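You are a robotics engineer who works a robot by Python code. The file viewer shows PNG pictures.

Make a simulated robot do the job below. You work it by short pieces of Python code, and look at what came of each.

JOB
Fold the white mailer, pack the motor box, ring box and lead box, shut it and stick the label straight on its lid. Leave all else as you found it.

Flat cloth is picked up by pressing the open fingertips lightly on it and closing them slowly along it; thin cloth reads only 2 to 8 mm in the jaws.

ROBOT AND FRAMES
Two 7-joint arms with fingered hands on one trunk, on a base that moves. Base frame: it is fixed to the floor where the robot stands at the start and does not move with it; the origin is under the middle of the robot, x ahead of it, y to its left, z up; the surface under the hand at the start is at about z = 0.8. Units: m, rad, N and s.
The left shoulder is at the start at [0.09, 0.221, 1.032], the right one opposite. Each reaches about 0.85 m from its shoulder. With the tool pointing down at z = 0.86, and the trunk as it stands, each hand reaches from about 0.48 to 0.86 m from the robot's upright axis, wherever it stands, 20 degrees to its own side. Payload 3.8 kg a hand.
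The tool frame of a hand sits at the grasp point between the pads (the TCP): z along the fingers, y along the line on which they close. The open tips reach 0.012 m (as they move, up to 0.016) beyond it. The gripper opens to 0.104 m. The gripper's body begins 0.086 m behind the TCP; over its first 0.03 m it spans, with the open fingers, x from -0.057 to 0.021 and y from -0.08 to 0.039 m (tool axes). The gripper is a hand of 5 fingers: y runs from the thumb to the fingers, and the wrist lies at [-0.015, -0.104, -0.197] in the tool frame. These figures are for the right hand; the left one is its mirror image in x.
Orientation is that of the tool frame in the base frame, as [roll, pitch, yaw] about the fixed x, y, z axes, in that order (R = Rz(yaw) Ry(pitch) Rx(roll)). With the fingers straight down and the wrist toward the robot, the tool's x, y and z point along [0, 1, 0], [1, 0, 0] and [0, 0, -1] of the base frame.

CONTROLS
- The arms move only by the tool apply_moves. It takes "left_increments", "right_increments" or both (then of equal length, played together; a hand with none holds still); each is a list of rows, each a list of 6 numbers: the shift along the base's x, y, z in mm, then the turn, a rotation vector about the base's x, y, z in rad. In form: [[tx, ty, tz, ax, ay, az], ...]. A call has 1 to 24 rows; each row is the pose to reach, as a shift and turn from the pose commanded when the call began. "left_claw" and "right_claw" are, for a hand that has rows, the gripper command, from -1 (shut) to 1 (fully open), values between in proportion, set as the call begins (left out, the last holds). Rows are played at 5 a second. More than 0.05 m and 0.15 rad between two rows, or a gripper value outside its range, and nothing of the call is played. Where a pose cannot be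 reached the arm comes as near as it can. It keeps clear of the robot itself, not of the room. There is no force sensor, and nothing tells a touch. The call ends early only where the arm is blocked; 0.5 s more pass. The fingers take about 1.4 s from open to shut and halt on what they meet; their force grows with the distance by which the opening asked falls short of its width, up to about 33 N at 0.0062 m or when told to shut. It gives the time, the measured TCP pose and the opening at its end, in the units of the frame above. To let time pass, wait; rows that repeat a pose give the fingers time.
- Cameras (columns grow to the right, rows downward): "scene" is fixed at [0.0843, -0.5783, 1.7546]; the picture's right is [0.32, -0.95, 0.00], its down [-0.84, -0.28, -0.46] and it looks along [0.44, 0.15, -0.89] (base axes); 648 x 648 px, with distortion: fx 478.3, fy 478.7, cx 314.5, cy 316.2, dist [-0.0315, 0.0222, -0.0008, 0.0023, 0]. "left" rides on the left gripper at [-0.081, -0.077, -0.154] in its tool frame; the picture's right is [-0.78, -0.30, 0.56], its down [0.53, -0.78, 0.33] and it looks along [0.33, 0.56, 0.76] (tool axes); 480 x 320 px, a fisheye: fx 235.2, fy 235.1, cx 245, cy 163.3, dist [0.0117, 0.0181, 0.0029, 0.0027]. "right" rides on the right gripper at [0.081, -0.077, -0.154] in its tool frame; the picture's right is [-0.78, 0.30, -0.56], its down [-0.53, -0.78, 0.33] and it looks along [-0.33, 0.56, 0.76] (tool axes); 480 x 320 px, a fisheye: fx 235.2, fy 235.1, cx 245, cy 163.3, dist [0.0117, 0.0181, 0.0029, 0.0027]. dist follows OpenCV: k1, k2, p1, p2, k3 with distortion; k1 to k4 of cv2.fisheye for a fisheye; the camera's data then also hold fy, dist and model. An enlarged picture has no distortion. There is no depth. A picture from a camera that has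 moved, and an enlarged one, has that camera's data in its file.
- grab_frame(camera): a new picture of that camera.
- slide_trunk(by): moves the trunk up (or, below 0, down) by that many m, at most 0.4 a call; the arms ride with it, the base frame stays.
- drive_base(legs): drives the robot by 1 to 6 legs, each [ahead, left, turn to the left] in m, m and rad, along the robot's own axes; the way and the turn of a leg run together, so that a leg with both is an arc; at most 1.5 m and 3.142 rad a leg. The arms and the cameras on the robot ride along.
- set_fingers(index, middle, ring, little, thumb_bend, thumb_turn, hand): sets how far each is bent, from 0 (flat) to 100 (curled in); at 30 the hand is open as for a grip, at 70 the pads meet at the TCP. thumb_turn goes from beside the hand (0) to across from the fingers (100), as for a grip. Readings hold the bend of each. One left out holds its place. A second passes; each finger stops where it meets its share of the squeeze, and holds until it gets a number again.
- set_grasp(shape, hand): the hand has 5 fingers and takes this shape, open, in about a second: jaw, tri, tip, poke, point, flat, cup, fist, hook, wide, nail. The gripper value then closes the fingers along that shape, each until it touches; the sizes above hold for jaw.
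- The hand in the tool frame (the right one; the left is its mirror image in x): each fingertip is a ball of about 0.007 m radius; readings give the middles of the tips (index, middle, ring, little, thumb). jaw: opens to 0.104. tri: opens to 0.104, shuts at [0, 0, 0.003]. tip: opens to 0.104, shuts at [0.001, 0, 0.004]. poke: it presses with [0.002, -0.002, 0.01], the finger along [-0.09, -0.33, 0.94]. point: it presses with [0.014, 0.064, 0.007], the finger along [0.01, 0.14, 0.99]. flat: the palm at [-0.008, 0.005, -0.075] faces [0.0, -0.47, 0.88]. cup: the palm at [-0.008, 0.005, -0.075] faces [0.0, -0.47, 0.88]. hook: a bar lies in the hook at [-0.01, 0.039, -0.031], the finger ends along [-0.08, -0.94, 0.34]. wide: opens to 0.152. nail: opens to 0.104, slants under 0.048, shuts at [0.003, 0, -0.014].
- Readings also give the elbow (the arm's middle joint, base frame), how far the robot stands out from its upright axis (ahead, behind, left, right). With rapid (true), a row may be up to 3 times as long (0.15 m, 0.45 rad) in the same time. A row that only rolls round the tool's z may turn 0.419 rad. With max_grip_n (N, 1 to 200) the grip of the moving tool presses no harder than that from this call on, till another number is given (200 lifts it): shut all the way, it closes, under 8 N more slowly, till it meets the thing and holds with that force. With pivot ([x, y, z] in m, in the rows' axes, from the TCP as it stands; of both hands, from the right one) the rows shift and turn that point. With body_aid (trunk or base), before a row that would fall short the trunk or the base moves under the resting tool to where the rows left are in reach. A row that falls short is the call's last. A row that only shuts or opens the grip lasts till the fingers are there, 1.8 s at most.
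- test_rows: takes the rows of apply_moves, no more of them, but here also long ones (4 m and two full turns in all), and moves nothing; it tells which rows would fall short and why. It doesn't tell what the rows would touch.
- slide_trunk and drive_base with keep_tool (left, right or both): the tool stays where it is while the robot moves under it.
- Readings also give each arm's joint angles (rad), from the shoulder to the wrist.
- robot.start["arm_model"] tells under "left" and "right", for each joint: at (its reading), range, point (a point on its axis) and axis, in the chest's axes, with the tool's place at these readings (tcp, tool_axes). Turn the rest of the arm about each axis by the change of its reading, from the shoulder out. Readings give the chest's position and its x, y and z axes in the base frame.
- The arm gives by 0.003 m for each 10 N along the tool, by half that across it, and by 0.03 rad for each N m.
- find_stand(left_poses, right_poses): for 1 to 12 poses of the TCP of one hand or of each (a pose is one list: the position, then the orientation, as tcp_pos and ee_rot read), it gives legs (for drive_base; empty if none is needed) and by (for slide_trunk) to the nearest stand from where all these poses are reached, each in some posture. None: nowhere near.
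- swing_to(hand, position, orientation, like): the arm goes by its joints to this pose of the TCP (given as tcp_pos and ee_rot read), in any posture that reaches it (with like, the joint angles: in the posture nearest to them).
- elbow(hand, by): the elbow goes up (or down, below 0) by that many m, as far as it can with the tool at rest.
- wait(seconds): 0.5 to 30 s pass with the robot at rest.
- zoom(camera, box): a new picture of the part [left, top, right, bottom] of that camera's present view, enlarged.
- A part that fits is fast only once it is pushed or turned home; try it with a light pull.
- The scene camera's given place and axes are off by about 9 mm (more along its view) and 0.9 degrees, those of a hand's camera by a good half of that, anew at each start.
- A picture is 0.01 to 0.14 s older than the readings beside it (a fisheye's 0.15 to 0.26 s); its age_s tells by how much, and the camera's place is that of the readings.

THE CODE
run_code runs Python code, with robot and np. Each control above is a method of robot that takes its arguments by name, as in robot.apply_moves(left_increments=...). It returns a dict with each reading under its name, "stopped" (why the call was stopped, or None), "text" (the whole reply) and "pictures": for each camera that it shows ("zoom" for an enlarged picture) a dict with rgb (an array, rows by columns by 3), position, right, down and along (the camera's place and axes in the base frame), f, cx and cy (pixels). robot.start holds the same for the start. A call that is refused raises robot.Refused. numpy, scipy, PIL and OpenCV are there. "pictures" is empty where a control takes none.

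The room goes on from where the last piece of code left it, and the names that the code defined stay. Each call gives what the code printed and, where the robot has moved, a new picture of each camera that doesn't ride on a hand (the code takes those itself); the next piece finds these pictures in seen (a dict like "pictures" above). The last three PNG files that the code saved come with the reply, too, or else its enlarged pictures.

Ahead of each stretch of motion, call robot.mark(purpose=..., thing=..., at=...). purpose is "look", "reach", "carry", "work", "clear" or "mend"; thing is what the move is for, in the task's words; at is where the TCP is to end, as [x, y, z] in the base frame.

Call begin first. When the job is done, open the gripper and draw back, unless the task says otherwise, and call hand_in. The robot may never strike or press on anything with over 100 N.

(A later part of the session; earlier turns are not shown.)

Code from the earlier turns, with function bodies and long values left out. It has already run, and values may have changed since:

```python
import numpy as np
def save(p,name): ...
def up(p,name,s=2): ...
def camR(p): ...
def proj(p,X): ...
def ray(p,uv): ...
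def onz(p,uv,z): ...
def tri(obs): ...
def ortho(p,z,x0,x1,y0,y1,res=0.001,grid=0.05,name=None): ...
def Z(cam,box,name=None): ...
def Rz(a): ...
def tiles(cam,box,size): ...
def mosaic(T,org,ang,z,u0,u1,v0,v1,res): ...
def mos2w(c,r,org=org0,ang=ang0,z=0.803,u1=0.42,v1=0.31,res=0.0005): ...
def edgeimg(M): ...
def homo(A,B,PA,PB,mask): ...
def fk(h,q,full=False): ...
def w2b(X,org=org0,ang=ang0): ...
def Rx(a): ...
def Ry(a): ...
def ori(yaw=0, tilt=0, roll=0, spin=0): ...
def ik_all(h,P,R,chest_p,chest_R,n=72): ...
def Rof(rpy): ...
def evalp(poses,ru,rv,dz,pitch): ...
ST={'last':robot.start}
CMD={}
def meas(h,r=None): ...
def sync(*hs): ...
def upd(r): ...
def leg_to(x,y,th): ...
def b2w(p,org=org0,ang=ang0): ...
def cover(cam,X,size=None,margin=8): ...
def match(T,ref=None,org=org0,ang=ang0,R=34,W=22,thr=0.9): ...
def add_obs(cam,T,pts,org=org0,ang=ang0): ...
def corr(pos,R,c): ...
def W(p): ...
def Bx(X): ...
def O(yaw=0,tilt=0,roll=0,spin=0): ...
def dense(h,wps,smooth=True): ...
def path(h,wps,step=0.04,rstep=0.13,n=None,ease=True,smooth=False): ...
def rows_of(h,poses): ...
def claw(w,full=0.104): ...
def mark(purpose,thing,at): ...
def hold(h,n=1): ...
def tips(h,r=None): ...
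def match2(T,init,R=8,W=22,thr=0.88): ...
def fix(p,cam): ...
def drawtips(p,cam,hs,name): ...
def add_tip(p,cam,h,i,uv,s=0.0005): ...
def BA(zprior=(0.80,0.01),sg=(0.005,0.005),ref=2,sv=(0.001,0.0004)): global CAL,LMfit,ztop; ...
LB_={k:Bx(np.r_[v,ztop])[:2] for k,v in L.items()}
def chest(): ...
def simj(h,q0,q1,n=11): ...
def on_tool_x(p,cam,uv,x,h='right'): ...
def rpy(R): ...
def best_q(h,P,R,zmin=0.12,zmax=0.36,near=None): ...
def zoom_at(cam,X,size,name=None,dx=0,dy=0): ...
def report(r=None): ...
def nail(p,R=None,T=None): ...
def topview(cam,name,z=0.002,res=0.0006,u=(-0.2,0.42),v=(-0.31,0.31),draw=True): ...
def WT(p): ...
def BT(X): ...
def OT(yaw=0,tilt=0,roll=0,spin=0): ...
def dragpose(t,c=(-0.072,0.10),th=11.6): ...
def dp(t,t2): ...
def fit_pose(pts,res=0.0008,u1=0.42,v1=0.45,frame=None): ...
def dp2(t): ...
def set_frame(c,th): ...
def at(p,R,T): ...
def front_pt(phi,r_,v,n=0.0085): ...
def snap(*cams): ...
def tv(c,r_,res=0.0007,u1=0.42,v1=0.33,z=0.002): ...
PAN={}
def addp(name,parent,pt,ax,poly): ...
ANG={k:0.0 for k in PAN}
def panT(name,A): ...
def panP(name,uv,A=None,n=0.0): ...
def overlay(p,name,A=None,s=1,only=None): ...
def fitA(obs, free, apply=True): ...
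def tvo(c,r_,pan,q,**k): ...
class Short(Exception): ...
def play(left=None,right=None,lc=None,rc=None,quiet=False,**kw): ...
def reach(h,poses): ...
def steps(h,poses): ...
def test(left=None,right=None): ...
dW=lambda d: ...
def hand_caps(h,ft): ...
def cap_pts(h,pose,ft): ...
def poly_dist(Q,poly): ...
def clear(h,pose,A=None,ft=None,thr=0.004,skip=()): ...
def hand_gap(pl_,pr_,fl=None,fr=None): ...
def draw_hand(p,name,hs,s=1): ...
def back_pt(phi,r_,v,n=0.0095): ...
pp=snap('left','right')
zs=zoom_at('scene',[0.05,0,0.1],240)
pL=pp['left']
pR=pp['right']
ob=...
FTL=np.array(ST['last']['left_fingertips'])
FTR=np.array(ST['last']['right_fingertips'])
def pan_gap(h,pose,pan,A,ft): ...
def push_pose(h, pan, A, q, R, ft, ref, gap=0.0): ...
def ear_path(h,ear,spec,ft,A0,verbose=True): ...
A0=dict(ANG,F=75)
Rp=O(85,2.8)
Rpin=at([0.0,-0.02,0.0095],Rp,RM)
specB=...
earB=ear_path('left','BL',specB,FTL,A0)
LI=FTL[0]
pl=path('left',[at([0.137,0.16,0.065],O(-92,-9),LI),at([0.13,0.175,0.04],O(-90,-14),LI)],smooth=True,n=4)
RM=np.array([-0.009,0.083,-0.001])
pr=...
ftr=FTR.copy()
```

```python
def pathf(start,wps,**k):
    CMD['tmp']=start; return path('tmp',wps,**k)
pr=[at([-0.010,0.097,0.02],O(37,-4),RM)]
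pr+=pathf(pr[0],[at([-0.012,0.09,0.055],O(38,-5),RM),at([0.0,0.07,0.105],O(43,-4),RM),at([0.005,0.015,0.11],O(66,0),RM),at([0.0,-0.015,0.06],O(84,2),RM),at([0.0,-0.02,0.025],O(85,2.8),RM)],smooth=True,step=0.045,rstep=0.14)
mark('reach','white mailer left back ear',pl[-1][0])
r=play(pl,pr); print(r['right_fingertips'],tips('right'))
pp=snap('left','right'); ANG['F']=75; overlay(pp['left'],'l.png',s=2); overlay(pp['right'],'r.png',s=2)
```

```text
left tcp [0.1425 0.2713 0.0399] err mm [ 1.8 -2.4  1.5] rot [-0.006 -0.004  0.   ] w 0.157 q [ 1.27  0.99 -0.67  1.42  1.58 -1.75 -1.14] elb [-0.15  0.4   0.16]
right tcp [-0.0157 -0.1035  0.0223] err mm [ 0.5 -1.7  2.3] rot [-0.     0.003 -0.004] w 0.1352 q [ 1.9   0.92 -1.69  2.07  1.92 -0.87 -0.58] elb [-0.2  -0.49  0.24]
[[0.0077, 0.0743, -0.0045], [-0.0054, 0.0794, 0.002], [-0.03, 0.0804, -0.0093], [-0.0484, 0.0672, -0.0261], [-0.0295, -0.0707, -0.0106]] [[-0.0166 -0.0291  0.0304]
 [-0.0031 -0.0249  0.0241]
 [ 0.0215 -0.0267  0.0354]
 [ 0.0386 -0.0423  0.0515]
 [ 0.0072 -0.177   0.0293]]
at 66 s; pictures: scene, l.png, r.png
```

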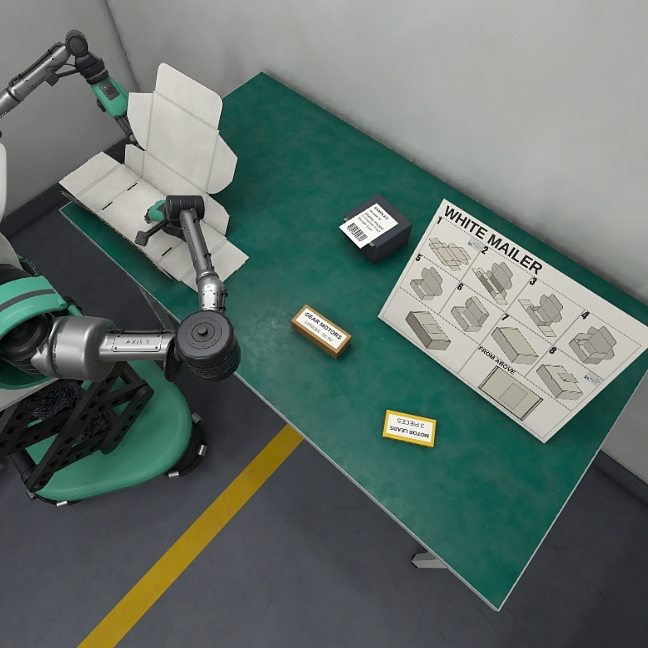

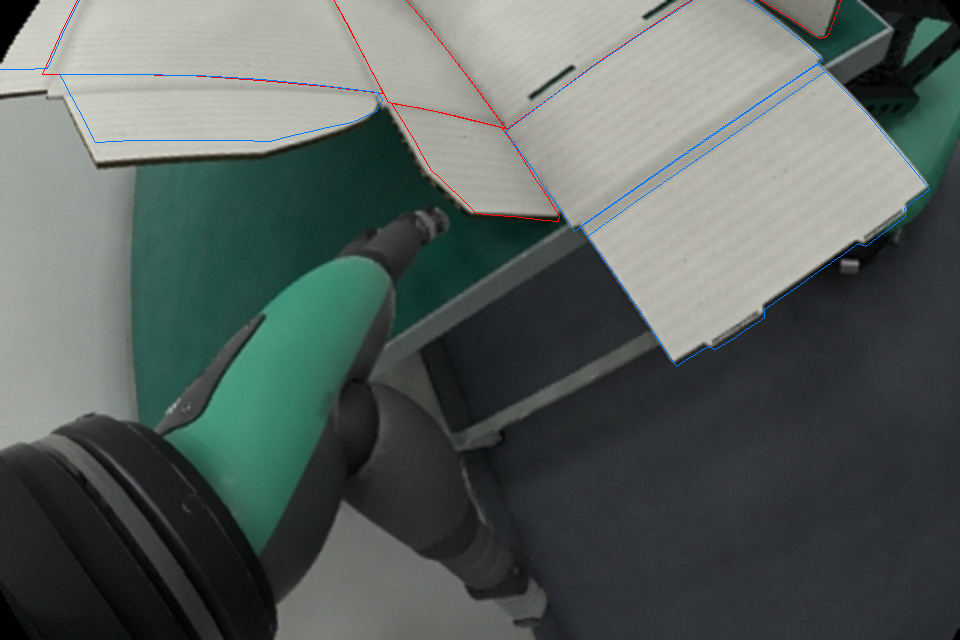

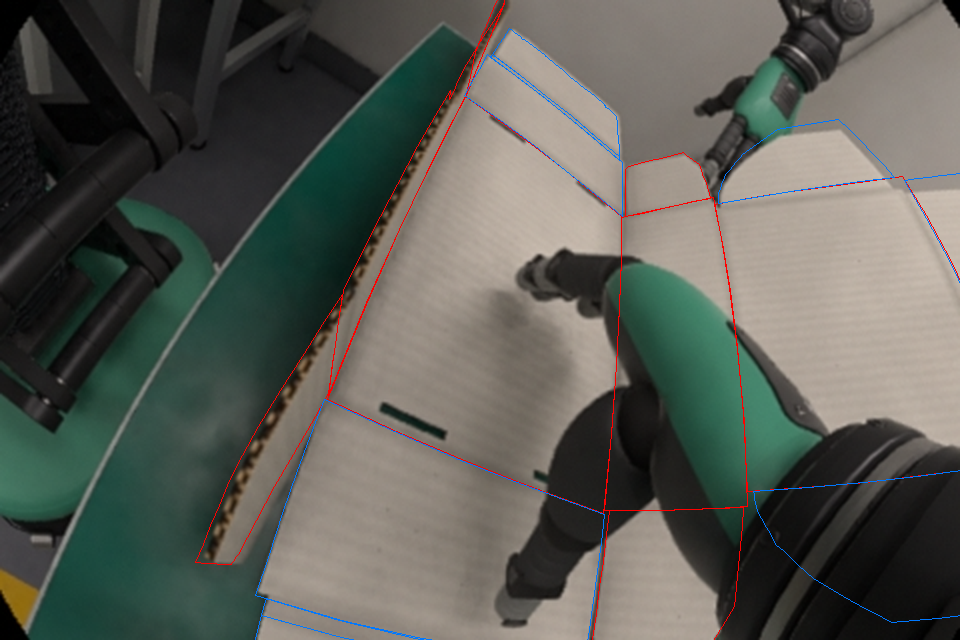

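```python
ANG.update(B=63.3,F=76); A0=dict(ANG)
specB=[(-3,0.04,0.055,0,(-90,-15)),(15,0.04,0.055,0,(-88,-17)),(35,0.04,0.055,0,(-82,-21)),(55,0.036,0.058,0,(-74,-25)),(75,0.032,0.06,0,(-65,-28)),(95,0.027,0.06,0,(-55,-30)),(113,0.022,0.063,0,(-45,-31)),(130,0.013,0.047,1,(-35,-32)),(146,0.012,0.05,1,(-24,-33)),(162,0.012,0.053,1,(-12,-33))]
earB=ear_path('left','BL',specB,FTL,A0)
RM=np.array(ST['last']['right_fingertips'][1]); Rp=O(85,4.2); Rpin=at([0.0,-0.024,0.0095],Rp,RM); print(clear('right',Rpin,A0,thr=0.01),[hand_gap(p,Rpin) for p in earB[-3:]])
pl=path('left',earB,step=0.03,rstep=0.14,ease=False); print(len(pl)); test(pl,None)
```

```text
-3 i2 h 0.064 rho 0.077 tip [0.119 0.172 0.026]  d 0.50
15 i2 h 0.061 rho 0.075 tip [0.098 0.175 0.037]  d 0.47
35 i2 h 0.054 rho 0.067 tip [0.078 0.17  0.047]  d 0.43
55 i3 h 0.036 rho 0.058 tip [0.058 0.159 0.052]  d 0.40
75 i3 h 0.032 rho 0.060 tip [0.045 0.143 0.055]  d 0.37
95 i3 h 0.027 rho 0.060 tip [0.038 0.122 0.052]  d 0.35
113 i3 h 0.022 rho 0.063 tip [0.035 0.102 0.048]  d 0.33
130 m3 h 0.013 rho 0.047 tip [0.049 0.095 0.031]  d 0.32
146 m3 h 0.012 rho 0.050 tip [0.054 0.082 0.028]  d 0.33
162 m3 h 0.012 rho 0.053 tip [0.063 0.071 0.023]  d 0.34
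base:m3-0 OR:t3+1 table:m3+3 ['i3-r3 93', 'i3-r3 77', 'i3-r3 67']
12
left d 0.322..0.484 step 0.029 0.137 every row is in reach
at 66 s; pictures: scene
```

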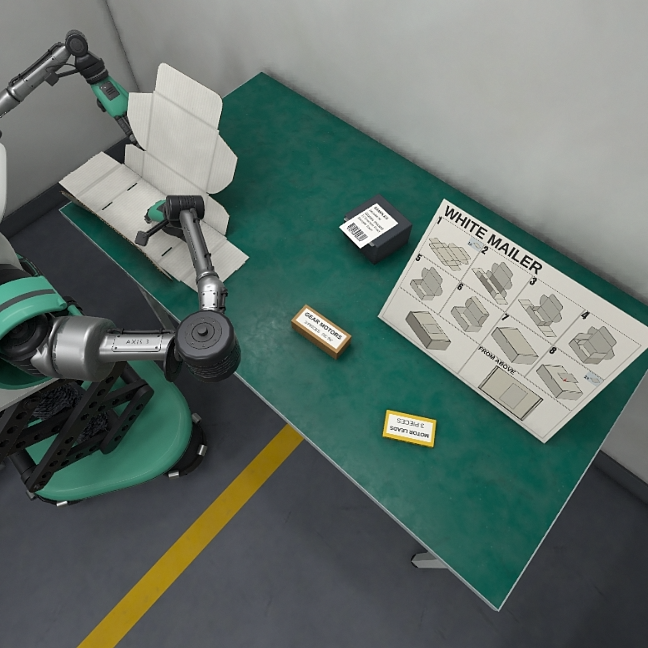

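```python
mark('work','white mailer left back ear',pl[-1][0])
pr=[at([0.0,-0.024,z],Rp,RM) for z in (0.010,0.002)]
r=play([CMD['left']]+pl,pr); print(tips('left'),tips('right'))
ANG['BL']=160
pp=snap('left','right'); overlay(pp['left'],'l.png',s=2); overlay(pp['right'],'r.png',s=2); zs=zoom_at('scene',[0.05,0.1,0.05],120); overlay(zs,'a.png')
```

```text
left tcp [-0.0356  0.08    0.0637] err mm [ 1.1 -1.9 -0.3] rot [0.004 0.001 0.004] w 0.157 q [ 1.54  0.93 -1.07  2.19  1.49 -1.85  1.09] elb [-0.12  0.39  0.19]
right tcp [-0.0106 -0.1075  0.0024] err mm [ 1.7 -5.   4.2] rot [ 0.007 -0.009  0.002] w 0.1346 q [ 1.86  0.93 -1.71  2.05  1.92 -0.82 -0.65] elb [-0.2  -0.49  0.23]
[[ 0.0544  0.0486  0.032 ]
 [ 0.0708  0.073   0.0246]
 [ 0.0646  0.0925  0.0306]
 [ 0.0576  0.1159  0.0533]
 [-0.0895  0.1046  0.1083]] [[-0.0121 -0.0334  0.0128]
 [ 0.0017 -0.0261  0.009 ]
 [ 0.0259 -0.031   0.0183]
 [ 0.0429 -0.047   0.0342]
 [ 0.0167 -0.1809  0.0088]]
at 69 s; pictures: scene, l.png, r.png, a.png
```

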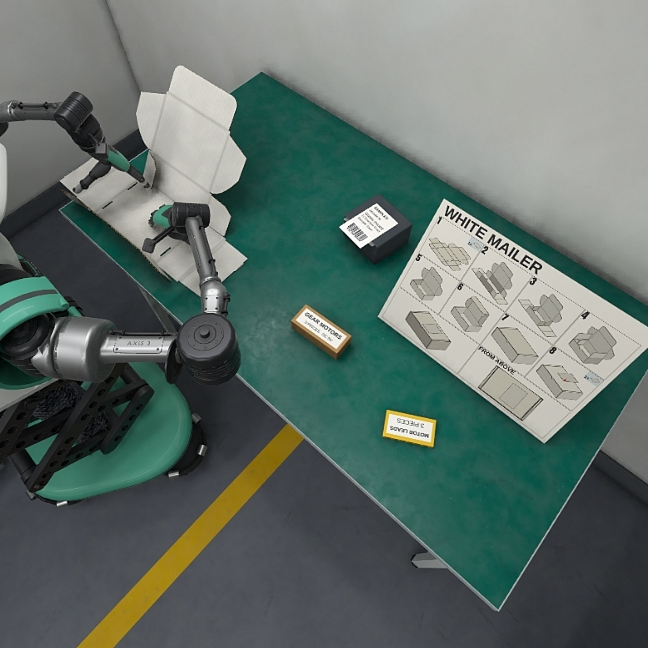

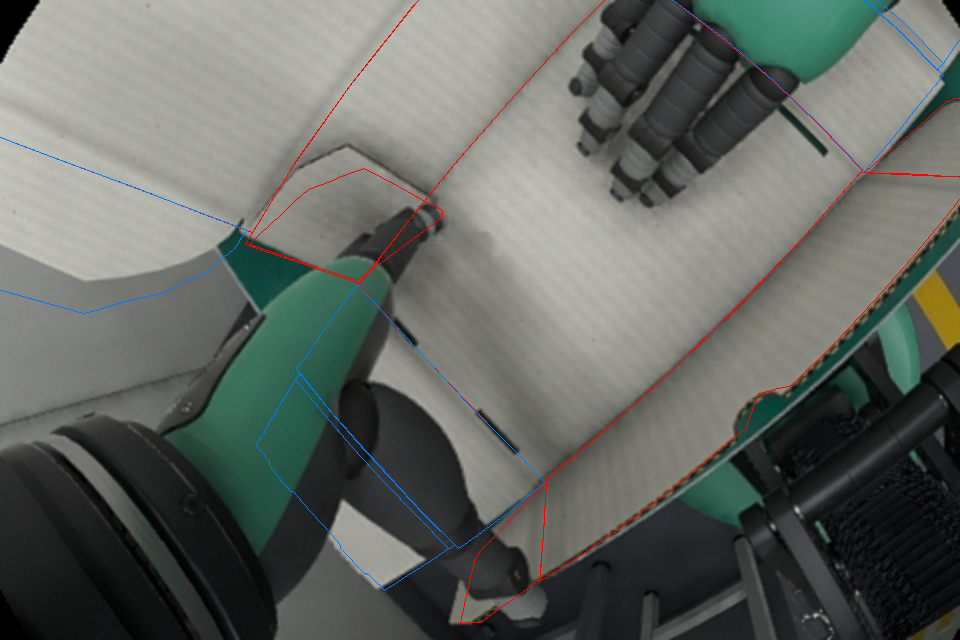

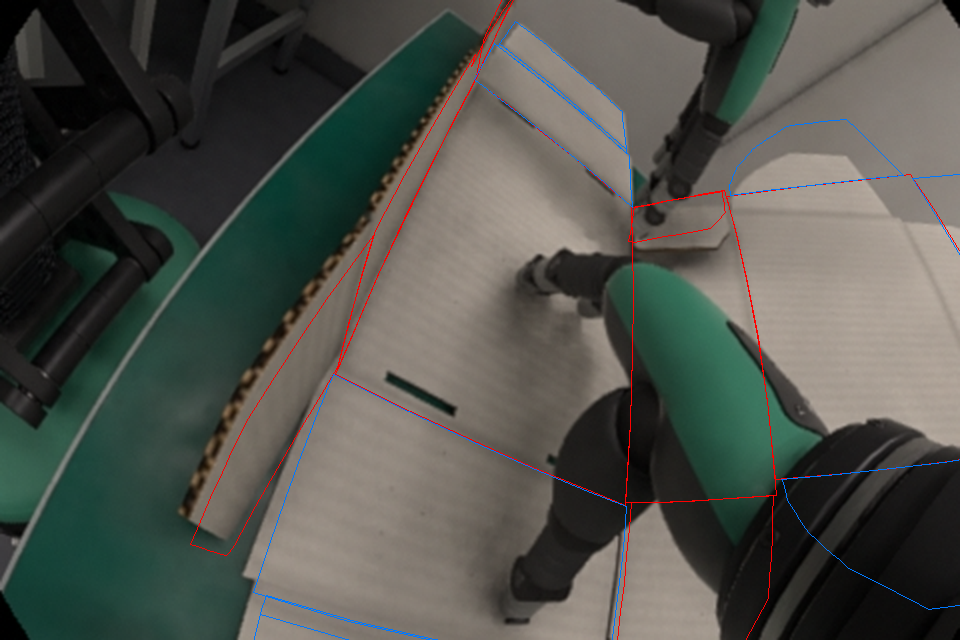

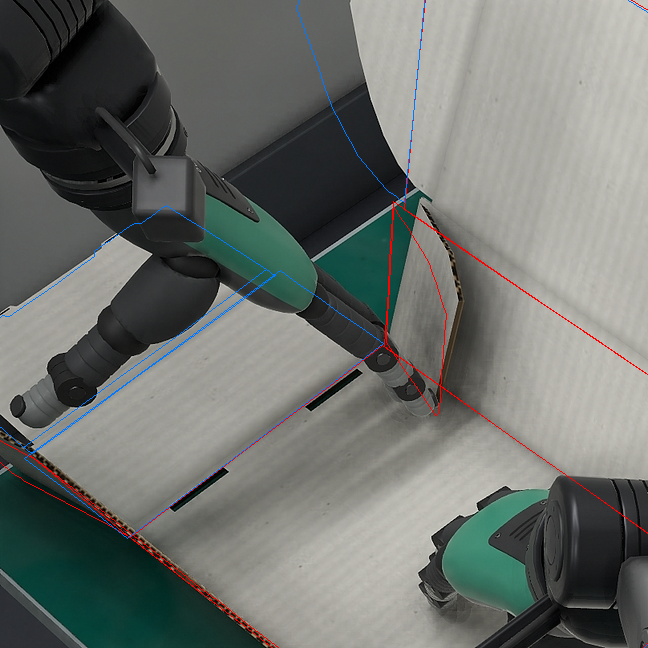

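```python
LM_=FTL[1]
wps=[at([0.045,0.095,0.032],O(-28,-32),LM_),at([0.04,0.125,0.045],O(-45,-29),LM_),at([0.04,0.165,0.06],O(-62,-22),LM_),at([0.0,0.205,0.075],O(-76,-12),LM_)]
pl=path('left',wps,step=0.04,rstep=0.145,ease=False,smooth=True); test(pl,None)
for p in pl: print(clear('left',p,dict(ANG,BL=85),FTL),Bx(p[0]+p[1]@LM_).round(3))
mark('clear','white mailer left back ear',pl[-1][0])
r=play(pl,None)
ANG.update(BL=80,B=58)
pp=snap('left','right'); overlay(pp['left'],'l.png',s=2); overlay(pp['right'],'r.png',s=2); zs=zoom_at('scene',[0.03,0.05,0.07],150); overlay(zs,'a.png')
```

```text
left d 0.310..0.353 step 0.030 0.134 every row is in reach
BL:l2-6 [0.054 0.082 0.027]
BL:r2-8 [0.046 0.094 0.032]
BL:r3-4 [0.041 0.106 0.038]
BL:m2-10 [0.04  0.12  0.043]
BL:i3-4 [0.042 0.135 0.049]
 [0.046 0.153 0.056]
 [0.036 0.169 0.062]
 [0.019 0.185 0.069]
 [0.    0.205 0.075]
left tcp [-0.0365  0.308   0.0802] err mm [-0.6  0.4  2.7] rot [-0.005 -0.004  0.003] w 0.157 q [ 1.42  1.86 -1.01  2.13  2.1  -1.35 -0.94] elb [-0.35  0.48  0.27]
right tcp [-0.0123 -0.105   0.0021] err mm [-0.  -2.4  3.9] rot [ 0.004 -0.005 -0.004] w 0.1386 q [ 1.87  0.93 -1.71  2.06  1.92 -0.82 -0.63] elb [-0.2  -0.49  0.23]
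at 72 s; pictures: scene, l.png, r.png, a.png
```

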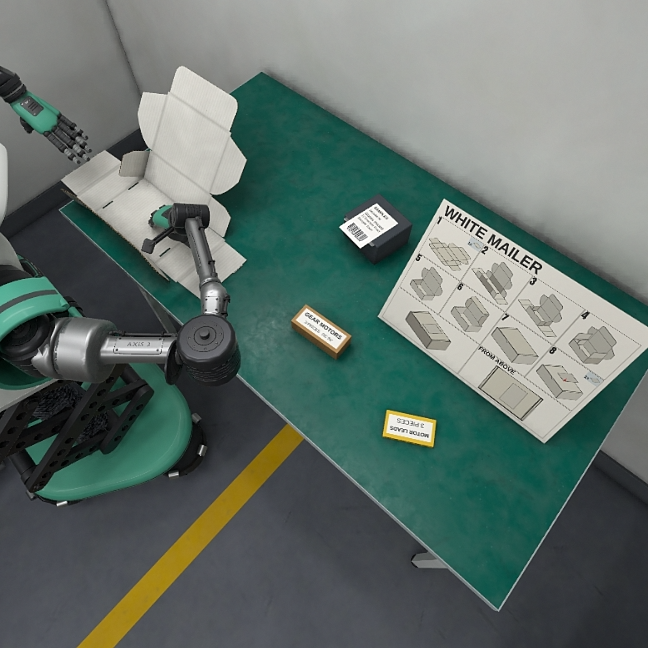

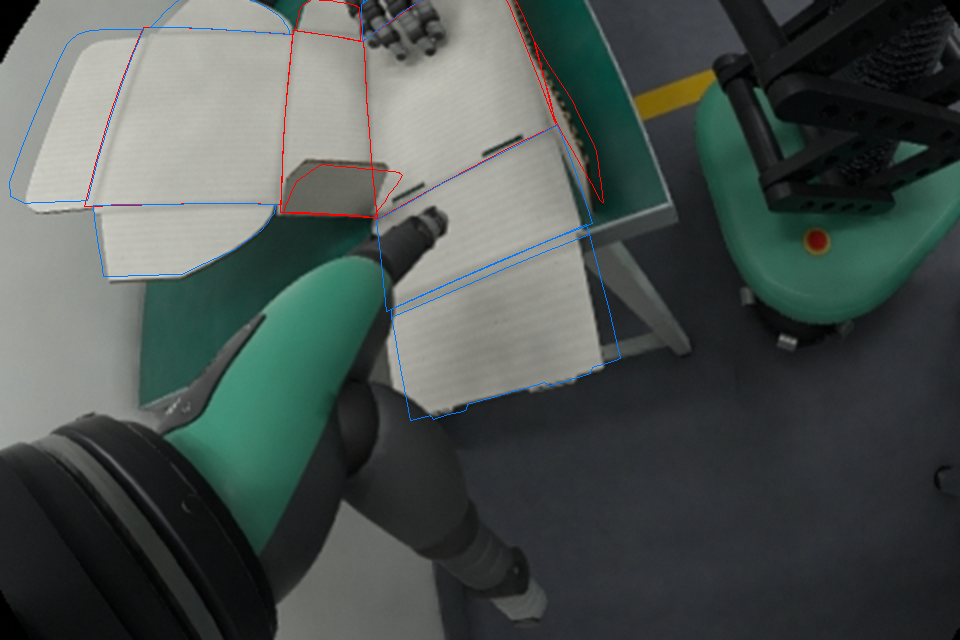

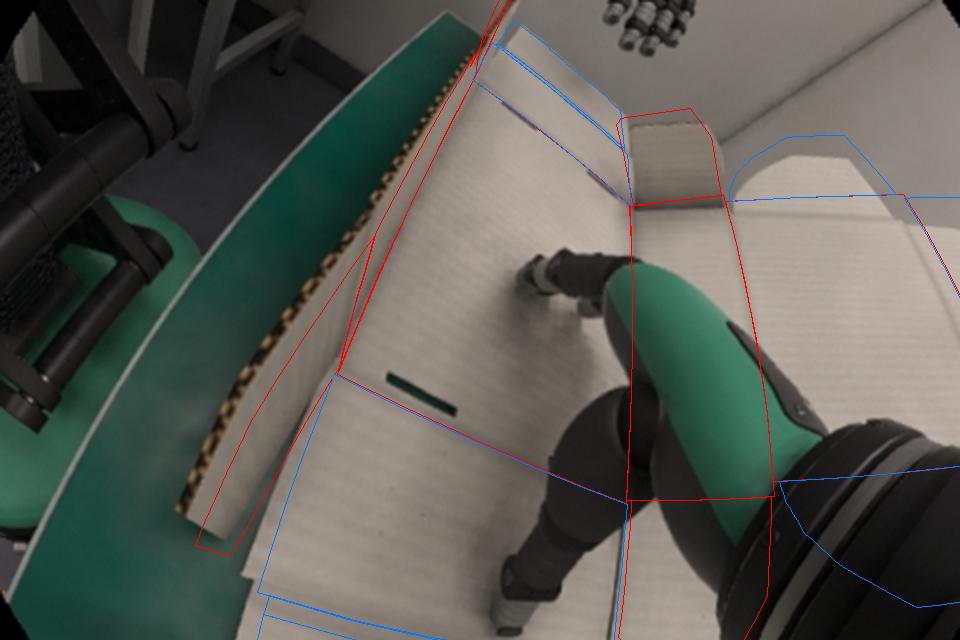

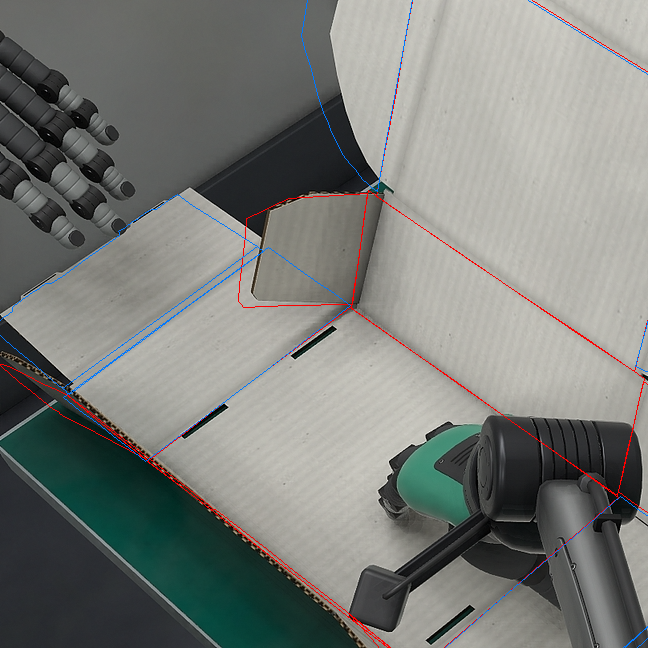

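```python
pL=pp['left']; pR=pp['right']
ob=[(zs,(314,342),'base',(.042,.115)),(zs,(205,421),'base',(-.042,.115)),(zs,(451,625),'base',(-.042,-.115)),(zs,(190,188),'IL',(.074,.284)),(pR,(211,197.5),'base',(-.042,-.115)),(pR,(121,288),'OR',LB_['P4']),(pL,(251.5,72.5),'base',(-.042,.115)),
(zs,(268,209),'BL',(.1397,.194)),(zs,(253,291),'BL',(.087,.194)),(zs,(387,194),'B',(.1578,.119)),(pL,(152,80),'BL',(.1397,.194)),(pL,(138,103),'B',(.1578,.119)),(pL,(44,105),'lid',(.314,.111)),(pL,(54,140),'DL',(.2825,.1797)),(pR,(423,79),'DL',(.2825,.1797)),(pR,(90,254),'FR',(-.1397,-.194)),(pR,(110,269),'FR',(-.087,-.194))]
fitA(ob,['du','dv','th','B','BL','lid','DL','FR'])
A0=dict(ANG); A0['F']=74
specF=[(-8,0.04,0.055,2,(-72,-3)),(10,0.04,0.055,2,(-72,-6)),(30,0.04,0.055,2,(-74,-10)),(50,0.038,0.052,2,(-77,-15)),(70,0.034,0.042,1,(-80,-20)),(90,0.03,0.042,1,(-84,-25)),(110,0.024,0.05,1,(-88,-29)),(128,0.016,0.052,0,(-92,-32)),(145,0.013,0.053,0,(-95,-34)),(160,0.013,0.055,0,(-97,-35))]
earF=ear_path('left','FL',specF,FTL,A0); print([hand_gap(p,meas('right')) for p in earF[-5:]])
```

```text
{'du': -0.4, 'dv': 0.2, 'th': -2.1, 'B': 53.4, 'BL': 84.7, 'lid': -0.5, 'DL': 9.2, 'FR': -6.8} res mm [1.4 1.1 0.9 1.1 1.3 2.3 1.3 0.9 1.4 2.3 1.9 6.5 1.5 1.1 1.1 1.8 0.9]
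frame in T [-0.0526  0.0898  0.0007] 3.749458094448953
-8 l3 h 0.049 rho 0.079 tip [-0.126  0.169  0.029]  d 0.22
10 l3 h 0.050 rho 0.084 tip [-0.097  0.175  0.038]  d 0.24
30 r3 h 0.040 rho 0.055 tip [-0.072  0.171  0.045]  d 0.26
50 r3 h 0.038 rho 0.052 tip [-0.058  0.159  0.047]  d 0.26
70 m3 h 0.034 rho 0.042 tip [-0.054  0.141  0.044]  d 0.29
90 m3 h 0.030 rho 0.042 tip [-0.048  0.127  0.041]  d 0.30
110 m3 h 0.024 rho 0.050 tip [-0.039  0.11   0.038]  d 0.31
128 i3 h 0.016 rho 0.052 tip [-0.04   0.093  0.029]  d 0.33
145 i3 h 0.013 rho 0.053 tip [-0.047  0.08   0.024] base:m3+3 d 0.33
160 i3 h 0.013 rho 0.055 tip [-0.058  0.07   0.021] base:m3+0 table:m3+3 d 0.32
['m3-m3 148', 'm3-m3 128', 'm3-m3 98', 'r3-m3 84', 'r3-m3 74']
at 72 s; pictures: none, as the robot has not moved
```

```python
specF=[(-8,0.04,0.05,2,(-99,0)),(10,0.04,0.052,2,(-97,-3)),(30,0.04,0.055,2,(-94,-8)),(50,0.038,0.052,2,(-92,-14)),(70,0.034,0.04,1,(-91,-20)),(90,0.03,0.04,1,(-92,-25,3)),(110,0.024,0.05,1,(-94,-29,6)),(128,0.017,0.052,0,(-96,-32,9)),(145,0.015,0.053,0,(-98,-34,12)),(161,0.015,0.055,0,(-100,-35,14))]
earF=ear_path('left','FL',specF,FTL,A0); print([hand_gap(p,meas('right')) for p in earF[-3:]])
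pre=path('left',[at([-0.07,0.225,0.085],O(-90,-6),LM_),at([-0.14,0.21,0.065],O(-99,0),LM_),at([-0.158,0.175,0.045],O(-99,0),LM_)],smooth=True)
for p in pre: print(clear('left',p,A0,FTL,thr=0.008),Bx(p[0]+p[1]@LM_).round(3),reach('left',[p]))
arc=pathf(pre[-1],earF,step=0.03,rstep=0.14,ease=False); test(pre+arc,None)
```

```text
-8 l2 h 0.054 rho 0.077 tip [-0.139  0.162  0.026]  d 0.29
10 l3 h 0.047 rho 0.075 tip [-0.113  0.175  0.033]  d 0.30
30 l3 h 0.049 rho 0.084 tip [-0.077  0.174  0.043]  d 0.31
50 r3 h 0.038 rho 0.052 tip [-0.058  0.159  0.047]  d 0.30
70 r3 h 0.034 rho 0.064 tip [-0.057  0.143  0.043]  d 0.31
90 m3 h 0.030 rho 0.040 tip [-0.05   0.127  0.041]  d 0.30
110 m3 h 0.024 rho 0.050 tip [-0.039  0.11   0.038]  d 0.29
128 i3 h 0.017 rho 0.052 tip [-0.04   0.093  0.03 ]  d 0.30
145 i3 h 0.015 rho 0.053 tip [-0.048  0.08   0.026]  d 0.28
161 i3 h 0.015 rho 0.055 tip [-0.059  0.069  0.023]  d 0.26
['m3-m3 96', 'r3-m3 84', 'r3-m3 74']
 [-0.025  0.216  0.078] [0.3621]
 [-0.049  0.223  0.082] [0.3674]
 [-0.076  0.224  0.085] [0.3678]
 [-0.119  0.215  0.073] [0.3489]
 [-0.148  0.203  0.058] [0.3282]
FL:l3-0 [-0.158  0.175  0.045] [0.3022]
left d 0.261..0.368 step 0.039 0.127 every row is in reach
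at 72 s; pictures: scene
```

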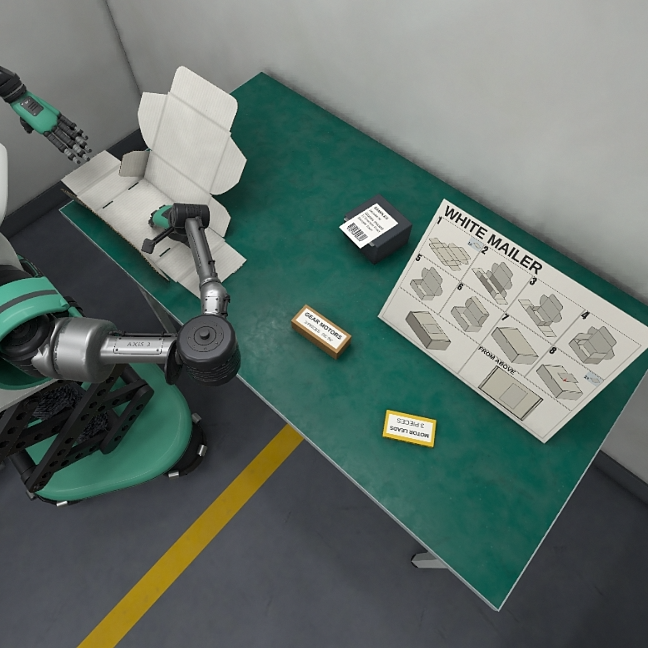

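```python
specF=[(-8,0.04,0.036,2,(-102,0)),(10,0.04,0.036,2,(-99,-3)),(30,0.04,0.038,2,(-95,-8)),(50,0.038,0.043,2,(-92,-14)),(70,0.034,0.036,1,(-91,-20)),(90,0.03,0.04,1,(-92,-25,2)),(110,0.024,0.05,1,(-95,-29,4)),(128,0.018,0.052,0,(-98,-32,6)),(145,0.017,0.053,0,(-101,-34,7)),(161,0.017,0.055,0,(-104,-35,8))]
earF=ear_path('left','FL',specF,FTL,A0)
pre=path('left',[at([-0.07,0.225,0.085],O(-91,-6),LM_),at([-0.15,0.21,0.07],O(-101,0),LM_),at([-0.172,0.17,0.048],O(-102,0),LM_),at([-0.168,0.145,0.035],O(-102,0),LM_)],smooth=True)
for p in pre: print(clear('left',p,A0,FTL,thr=0.008),Bx(p[0]+p[1]@LM_).round(3),reach('left',[p]))
arc=pathf(pre[-1],earF,step=0.03,rstep=0.14,ease=False); test(pre+arc,None)
```

```text
-8 l1 h 0.064 rho 0.079 tip [-0.143  0.147  0.024]  d 0.28
10 l2 h 0.056 rho 0.071 tip [-0.117  0.16   0.032]  d 0.30
30 l3 h 0.049 rho 0.067 tip [-0.092  0.163  0.039]  d 0.30
50 l3 h 0.049 rho 0.074 tip [-0.066  0.155  0.044]  d 0.30
70 r3 h 0.034 rho 0.060 tip [-0.061  0.142  0.042]  d 0.31
90 m3 h 0.030 rho 0.040 tip [-0.05   0.127  0.041]  d 0.30
110 m3 h 0.024 rho 0.050 tip [-0.039  0.11   0.038]  d 0.30
128 i3 h 0.018 rho 0.052 tip [-0.04   0.093  0.031]  d 0.31
145 i3 h 0.017 rho 0.053 tip [-0.049  0.08   0.028]  d 0.30
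161 i3 h 0.017 rho 0.055 tip [-0.059  0.069  0.025]  d 0.29
 [-0.023  0.214  0.078] [0.3615]
 [-0.041  0.22   0.081] [0.3674]
 [-0.064  0.225  0.084] [0.3706]
 [-0.095  0.222  0.083] [0.3636]
 [-0.139  0.213  0.073] [0.3412]
 [-0.164  0.195  0.06 ] [0.3168]
 [-0.172  0.169  0.047] [0.294]
FL:l2+2 [-0.168  0.145  0.035] [0.2822]
left d 0.282..0.371 step 0.040 0.131 every row is in reach
at 72 s; pictures: scene
```

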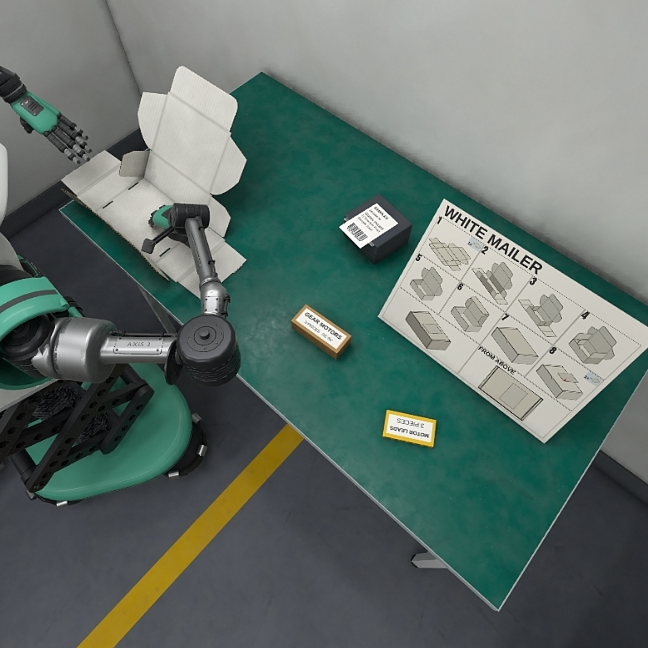

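```python
mark('reach','white mailer left front ear',pre[-1][0])
r=play(pre,None,quiet=True)
mark('work','white mailer left front ear',arc[-1][0])
r=play(arc,None); print(tips('left'))
ANG.update(FL=155,F=68)
pp=snap('left','right'); overlay(pp['left'],'l.png',s=2); overlay(pp['right'],'r.png',s=2); zs=zoom_at('scene',[-0.03,0.08,0.05],130); overlay(zs,'a.png')
```

```text
left tcp [-0.0321  0.1598  0.0608] err mm [-0.7  1.9  1.3] rot [ 0.003 -0.005  0.004] w 0.1603 q [ 1.49  1.18 -1.02  2.37  1.52 -1.71 -0.61] elb [-0.19  0.43  0.2 ]
right tcp [-0.0075 -0.1055  0.002 ] err mm [ 0.6 -2.4  3.8] rot [ 0.003 -0.005 -0.004] w 0.1385 q [ 1.86  0.93 -1.71  2.05  1.92 -0.82 -0.64] elb [-0.19 -0.5   0.23]
[[-0.0617  0.0659  0.0274]
 [-0.0383  0.0593  0.0173]
 [-0.0174  0.0611  0.0293]
 [ 0.0012  0.066   0.0548]
 [-0.0124  0.2127  0.1088]]
at 76 s; pictures: scene, l.png, r.png, a.png
```

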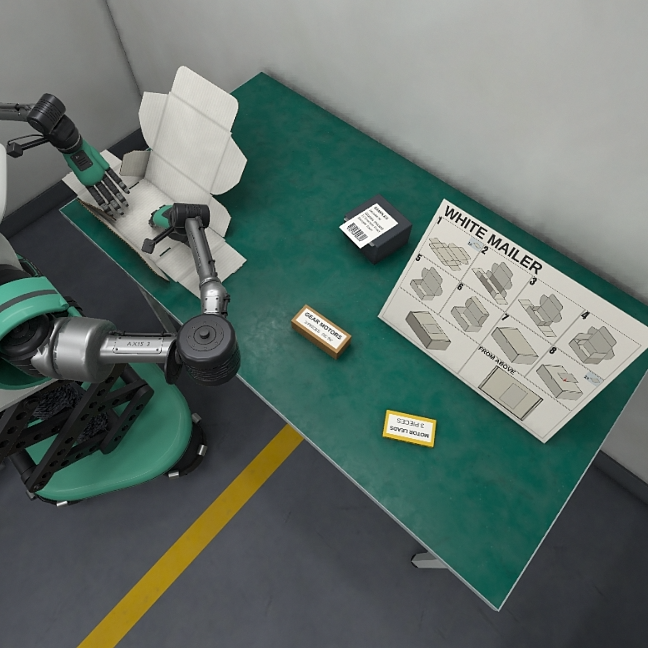

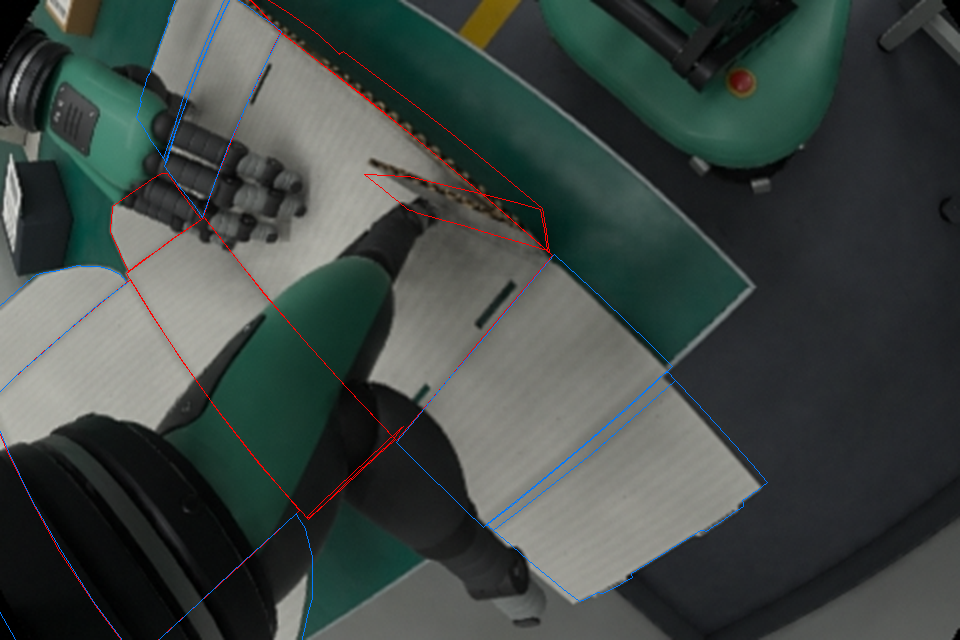

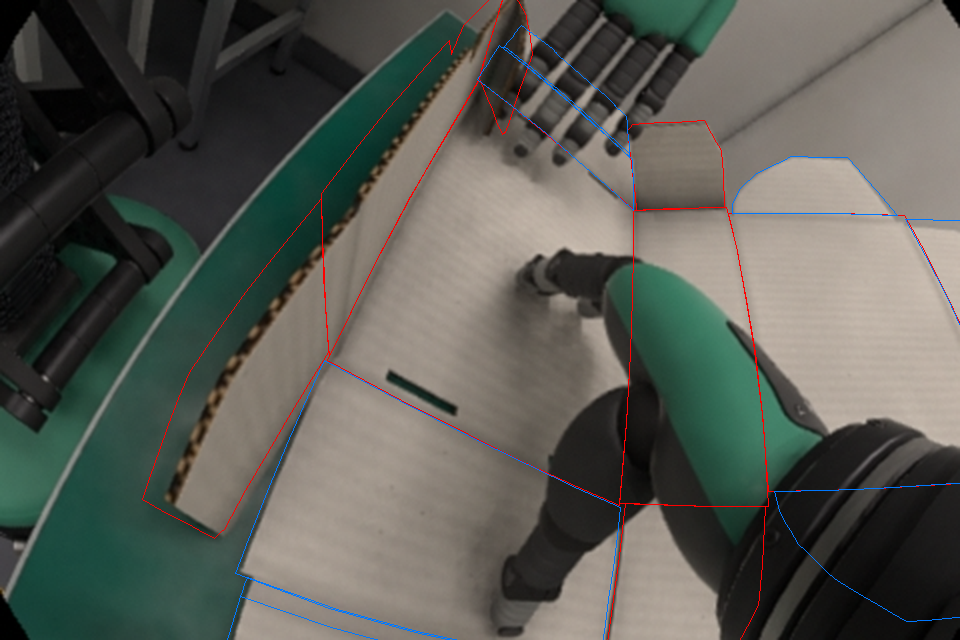

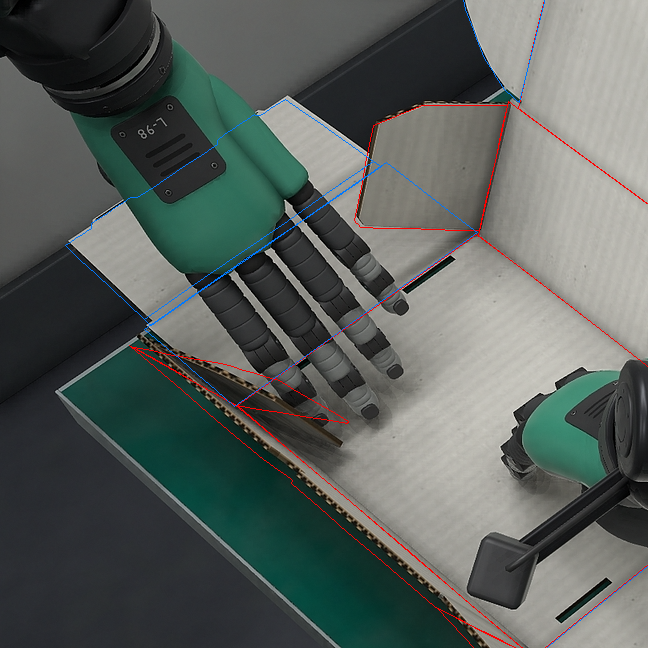

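```python
ANG.update(F=76,FL=163)
wps=[at([-0.012,0.056,0.021],O(-100,-37,5),LM_),at([0.012,0.045,0.021],O(-96,-40,0),LM_),at([0.024,0.032,0.018],O(-94,-42,-3),LM_),at([0.024,0.03,0.0095],O(-94,-42,-3),LM_)]
for p in wps:
    print([ (e,clear('left',p,dict(ANG,FL=e),FTL,thr=0.006)) for e in (140,120,105,93)],hand_gap(p,meas('right')),reach('left',[p]))
```

```text
[(140, 'FL:i3-2'), (120, 'FL:i1-10'), (105, 'FL:i1+4'), (93, '')] m3-m3 66 [0.3279]
[(140, ''), (120, ''), (105, ''), (93, '')] m3-m3 55 [0.3739]
[(140, ''), (120, ''), (105, ''), (93, '')] i3-m2 44 [0.4022]
[(140, 'base:m3-0 table:m3+3'), (120, 'base:m3-0 table:m3+3'), (105, 'base:m3-0 table:m3+3'), (93, 'base:m3-0 table:m3+3')] i3-m3 41 [0.4017]
at 76 s; pictures: none, as the robot has not moved
```

```python
pl=wps[:3]+[wps[3],at([0.024,0.03,0.002],O(-94,-42,-3),LM_)]
P1_,R1_=CMD['right']
pr=hold('right',5)+path('right',[(P1_+dW([0,-0.01,0.035]),O(80,3,3)),(W([0.0,-0.20,0.08]),O(50,0,25)),(W([0.015,-0.255,0.075]),O(20,0,55))],smooth=True,rstep=0.145)
FTR=np.array(ST['last']['right_fingertips'])
for p in pr[4:]: print(clear('right',p,dict(ANG,FL=93),FTR,thr=0.008),reach('right',[p]))
test(pl,pr)
```

```text
base:m3-5 OR:t3-5 table:m3-2 [0.3742]
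 [0.3672]
 [0.3667]
 [0.3683]
 [0.3715]
 [0.3762]
 [0.3817]
 [0.386]
 [0.3895]
 [0.3921]
 [0.3935]
 [0.3939]
 [0.3931]
left d 0.328..0.402 step 0.026 0.125 every row is in reach
right d 0.367..0.394 step 0.032 0.141 every row is in reach
at 76 s; pictures: scene
```

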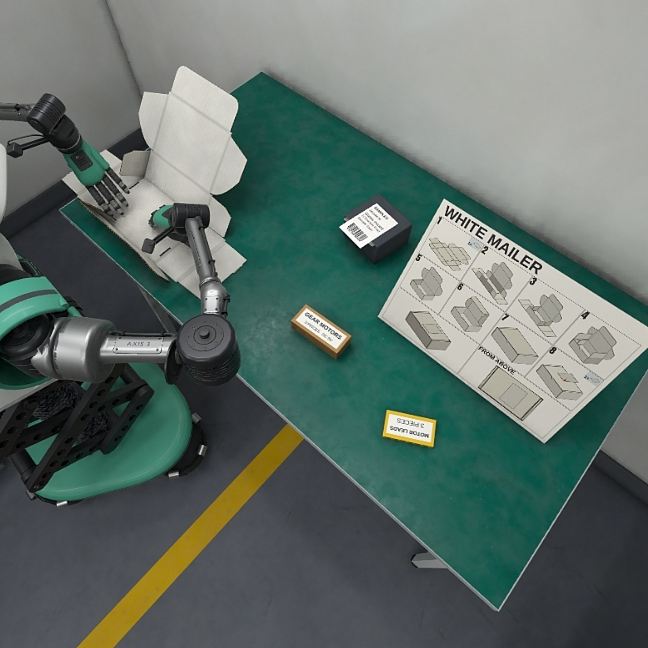

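```python
mark('reach','white mailer right ears',pr[-1][0])
r=play(pl,pr)
r=upd(robot.set_grasp(shape='wide',hand='right')); print(r['right_bend'],r['right_fingertips'],r['right_gripper_width']); print(tips('left'),tips('right'))
ANG['FL']=93
pp=snap('left','right'); overlay(pp['left'],'l.png',s=2); overlay(pp['right'],'r.png',s=2); zs=zoom_at('scene',[0.02,0.0,0.05],170); overlay(zs,'a.png')
```

```text
left tcp [0.0248 0.1211 0.0625] err mm [ 1.3 -1.7  3.8] rot [-0.035 -0.01   0.003] w 0.1573 q [ 1.74  0.83 -1.32  1.94  1.57 -1.82 -0.48] elb [-0.11  0.36  0.22]
right tcp [ 0.0146 -0.2534  0.0751] err mm [-0.4  1.6  0.1] rot [-0.001  0.001 -0.001] w 0.1358 q [ 1.77  1.48 -1.66  1.97  2.54 -0.77 -0.12] elb [-0.33 -0.56  0.23]
[14.0, 15.0, 13.0, 4.0, 0.0, 100.0] [[0.0059, 0.0829, -0.0149], [-0.0108, 0.0857, -0.013], [-0.0278, 0.0844, -0.0165], [-0.0455, 0.0738, -0.0345], [-0.0017, -0.0829, -0.0155]] 0.151
[[0.0044 0.0345 0.0206]
 [0.0259 0.0265 0.0101]
 [0.0495 0.0323 0.0176]
 [0.0713 0.0379 0.0402]
 [0.0446 0.1735 0.1146]] [[ 0.0962 -0.234   0.088 ]
 [ 0.1016 -0.2406  0.0732]
 [ 0.1047 -0.253   0.0613]
 [ 0.1032 -0.28    0.0572]
 [-0.058  -0.2951  0.0822]]
at 82 s; pictures: scene, l.png, r.png, a.png
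```

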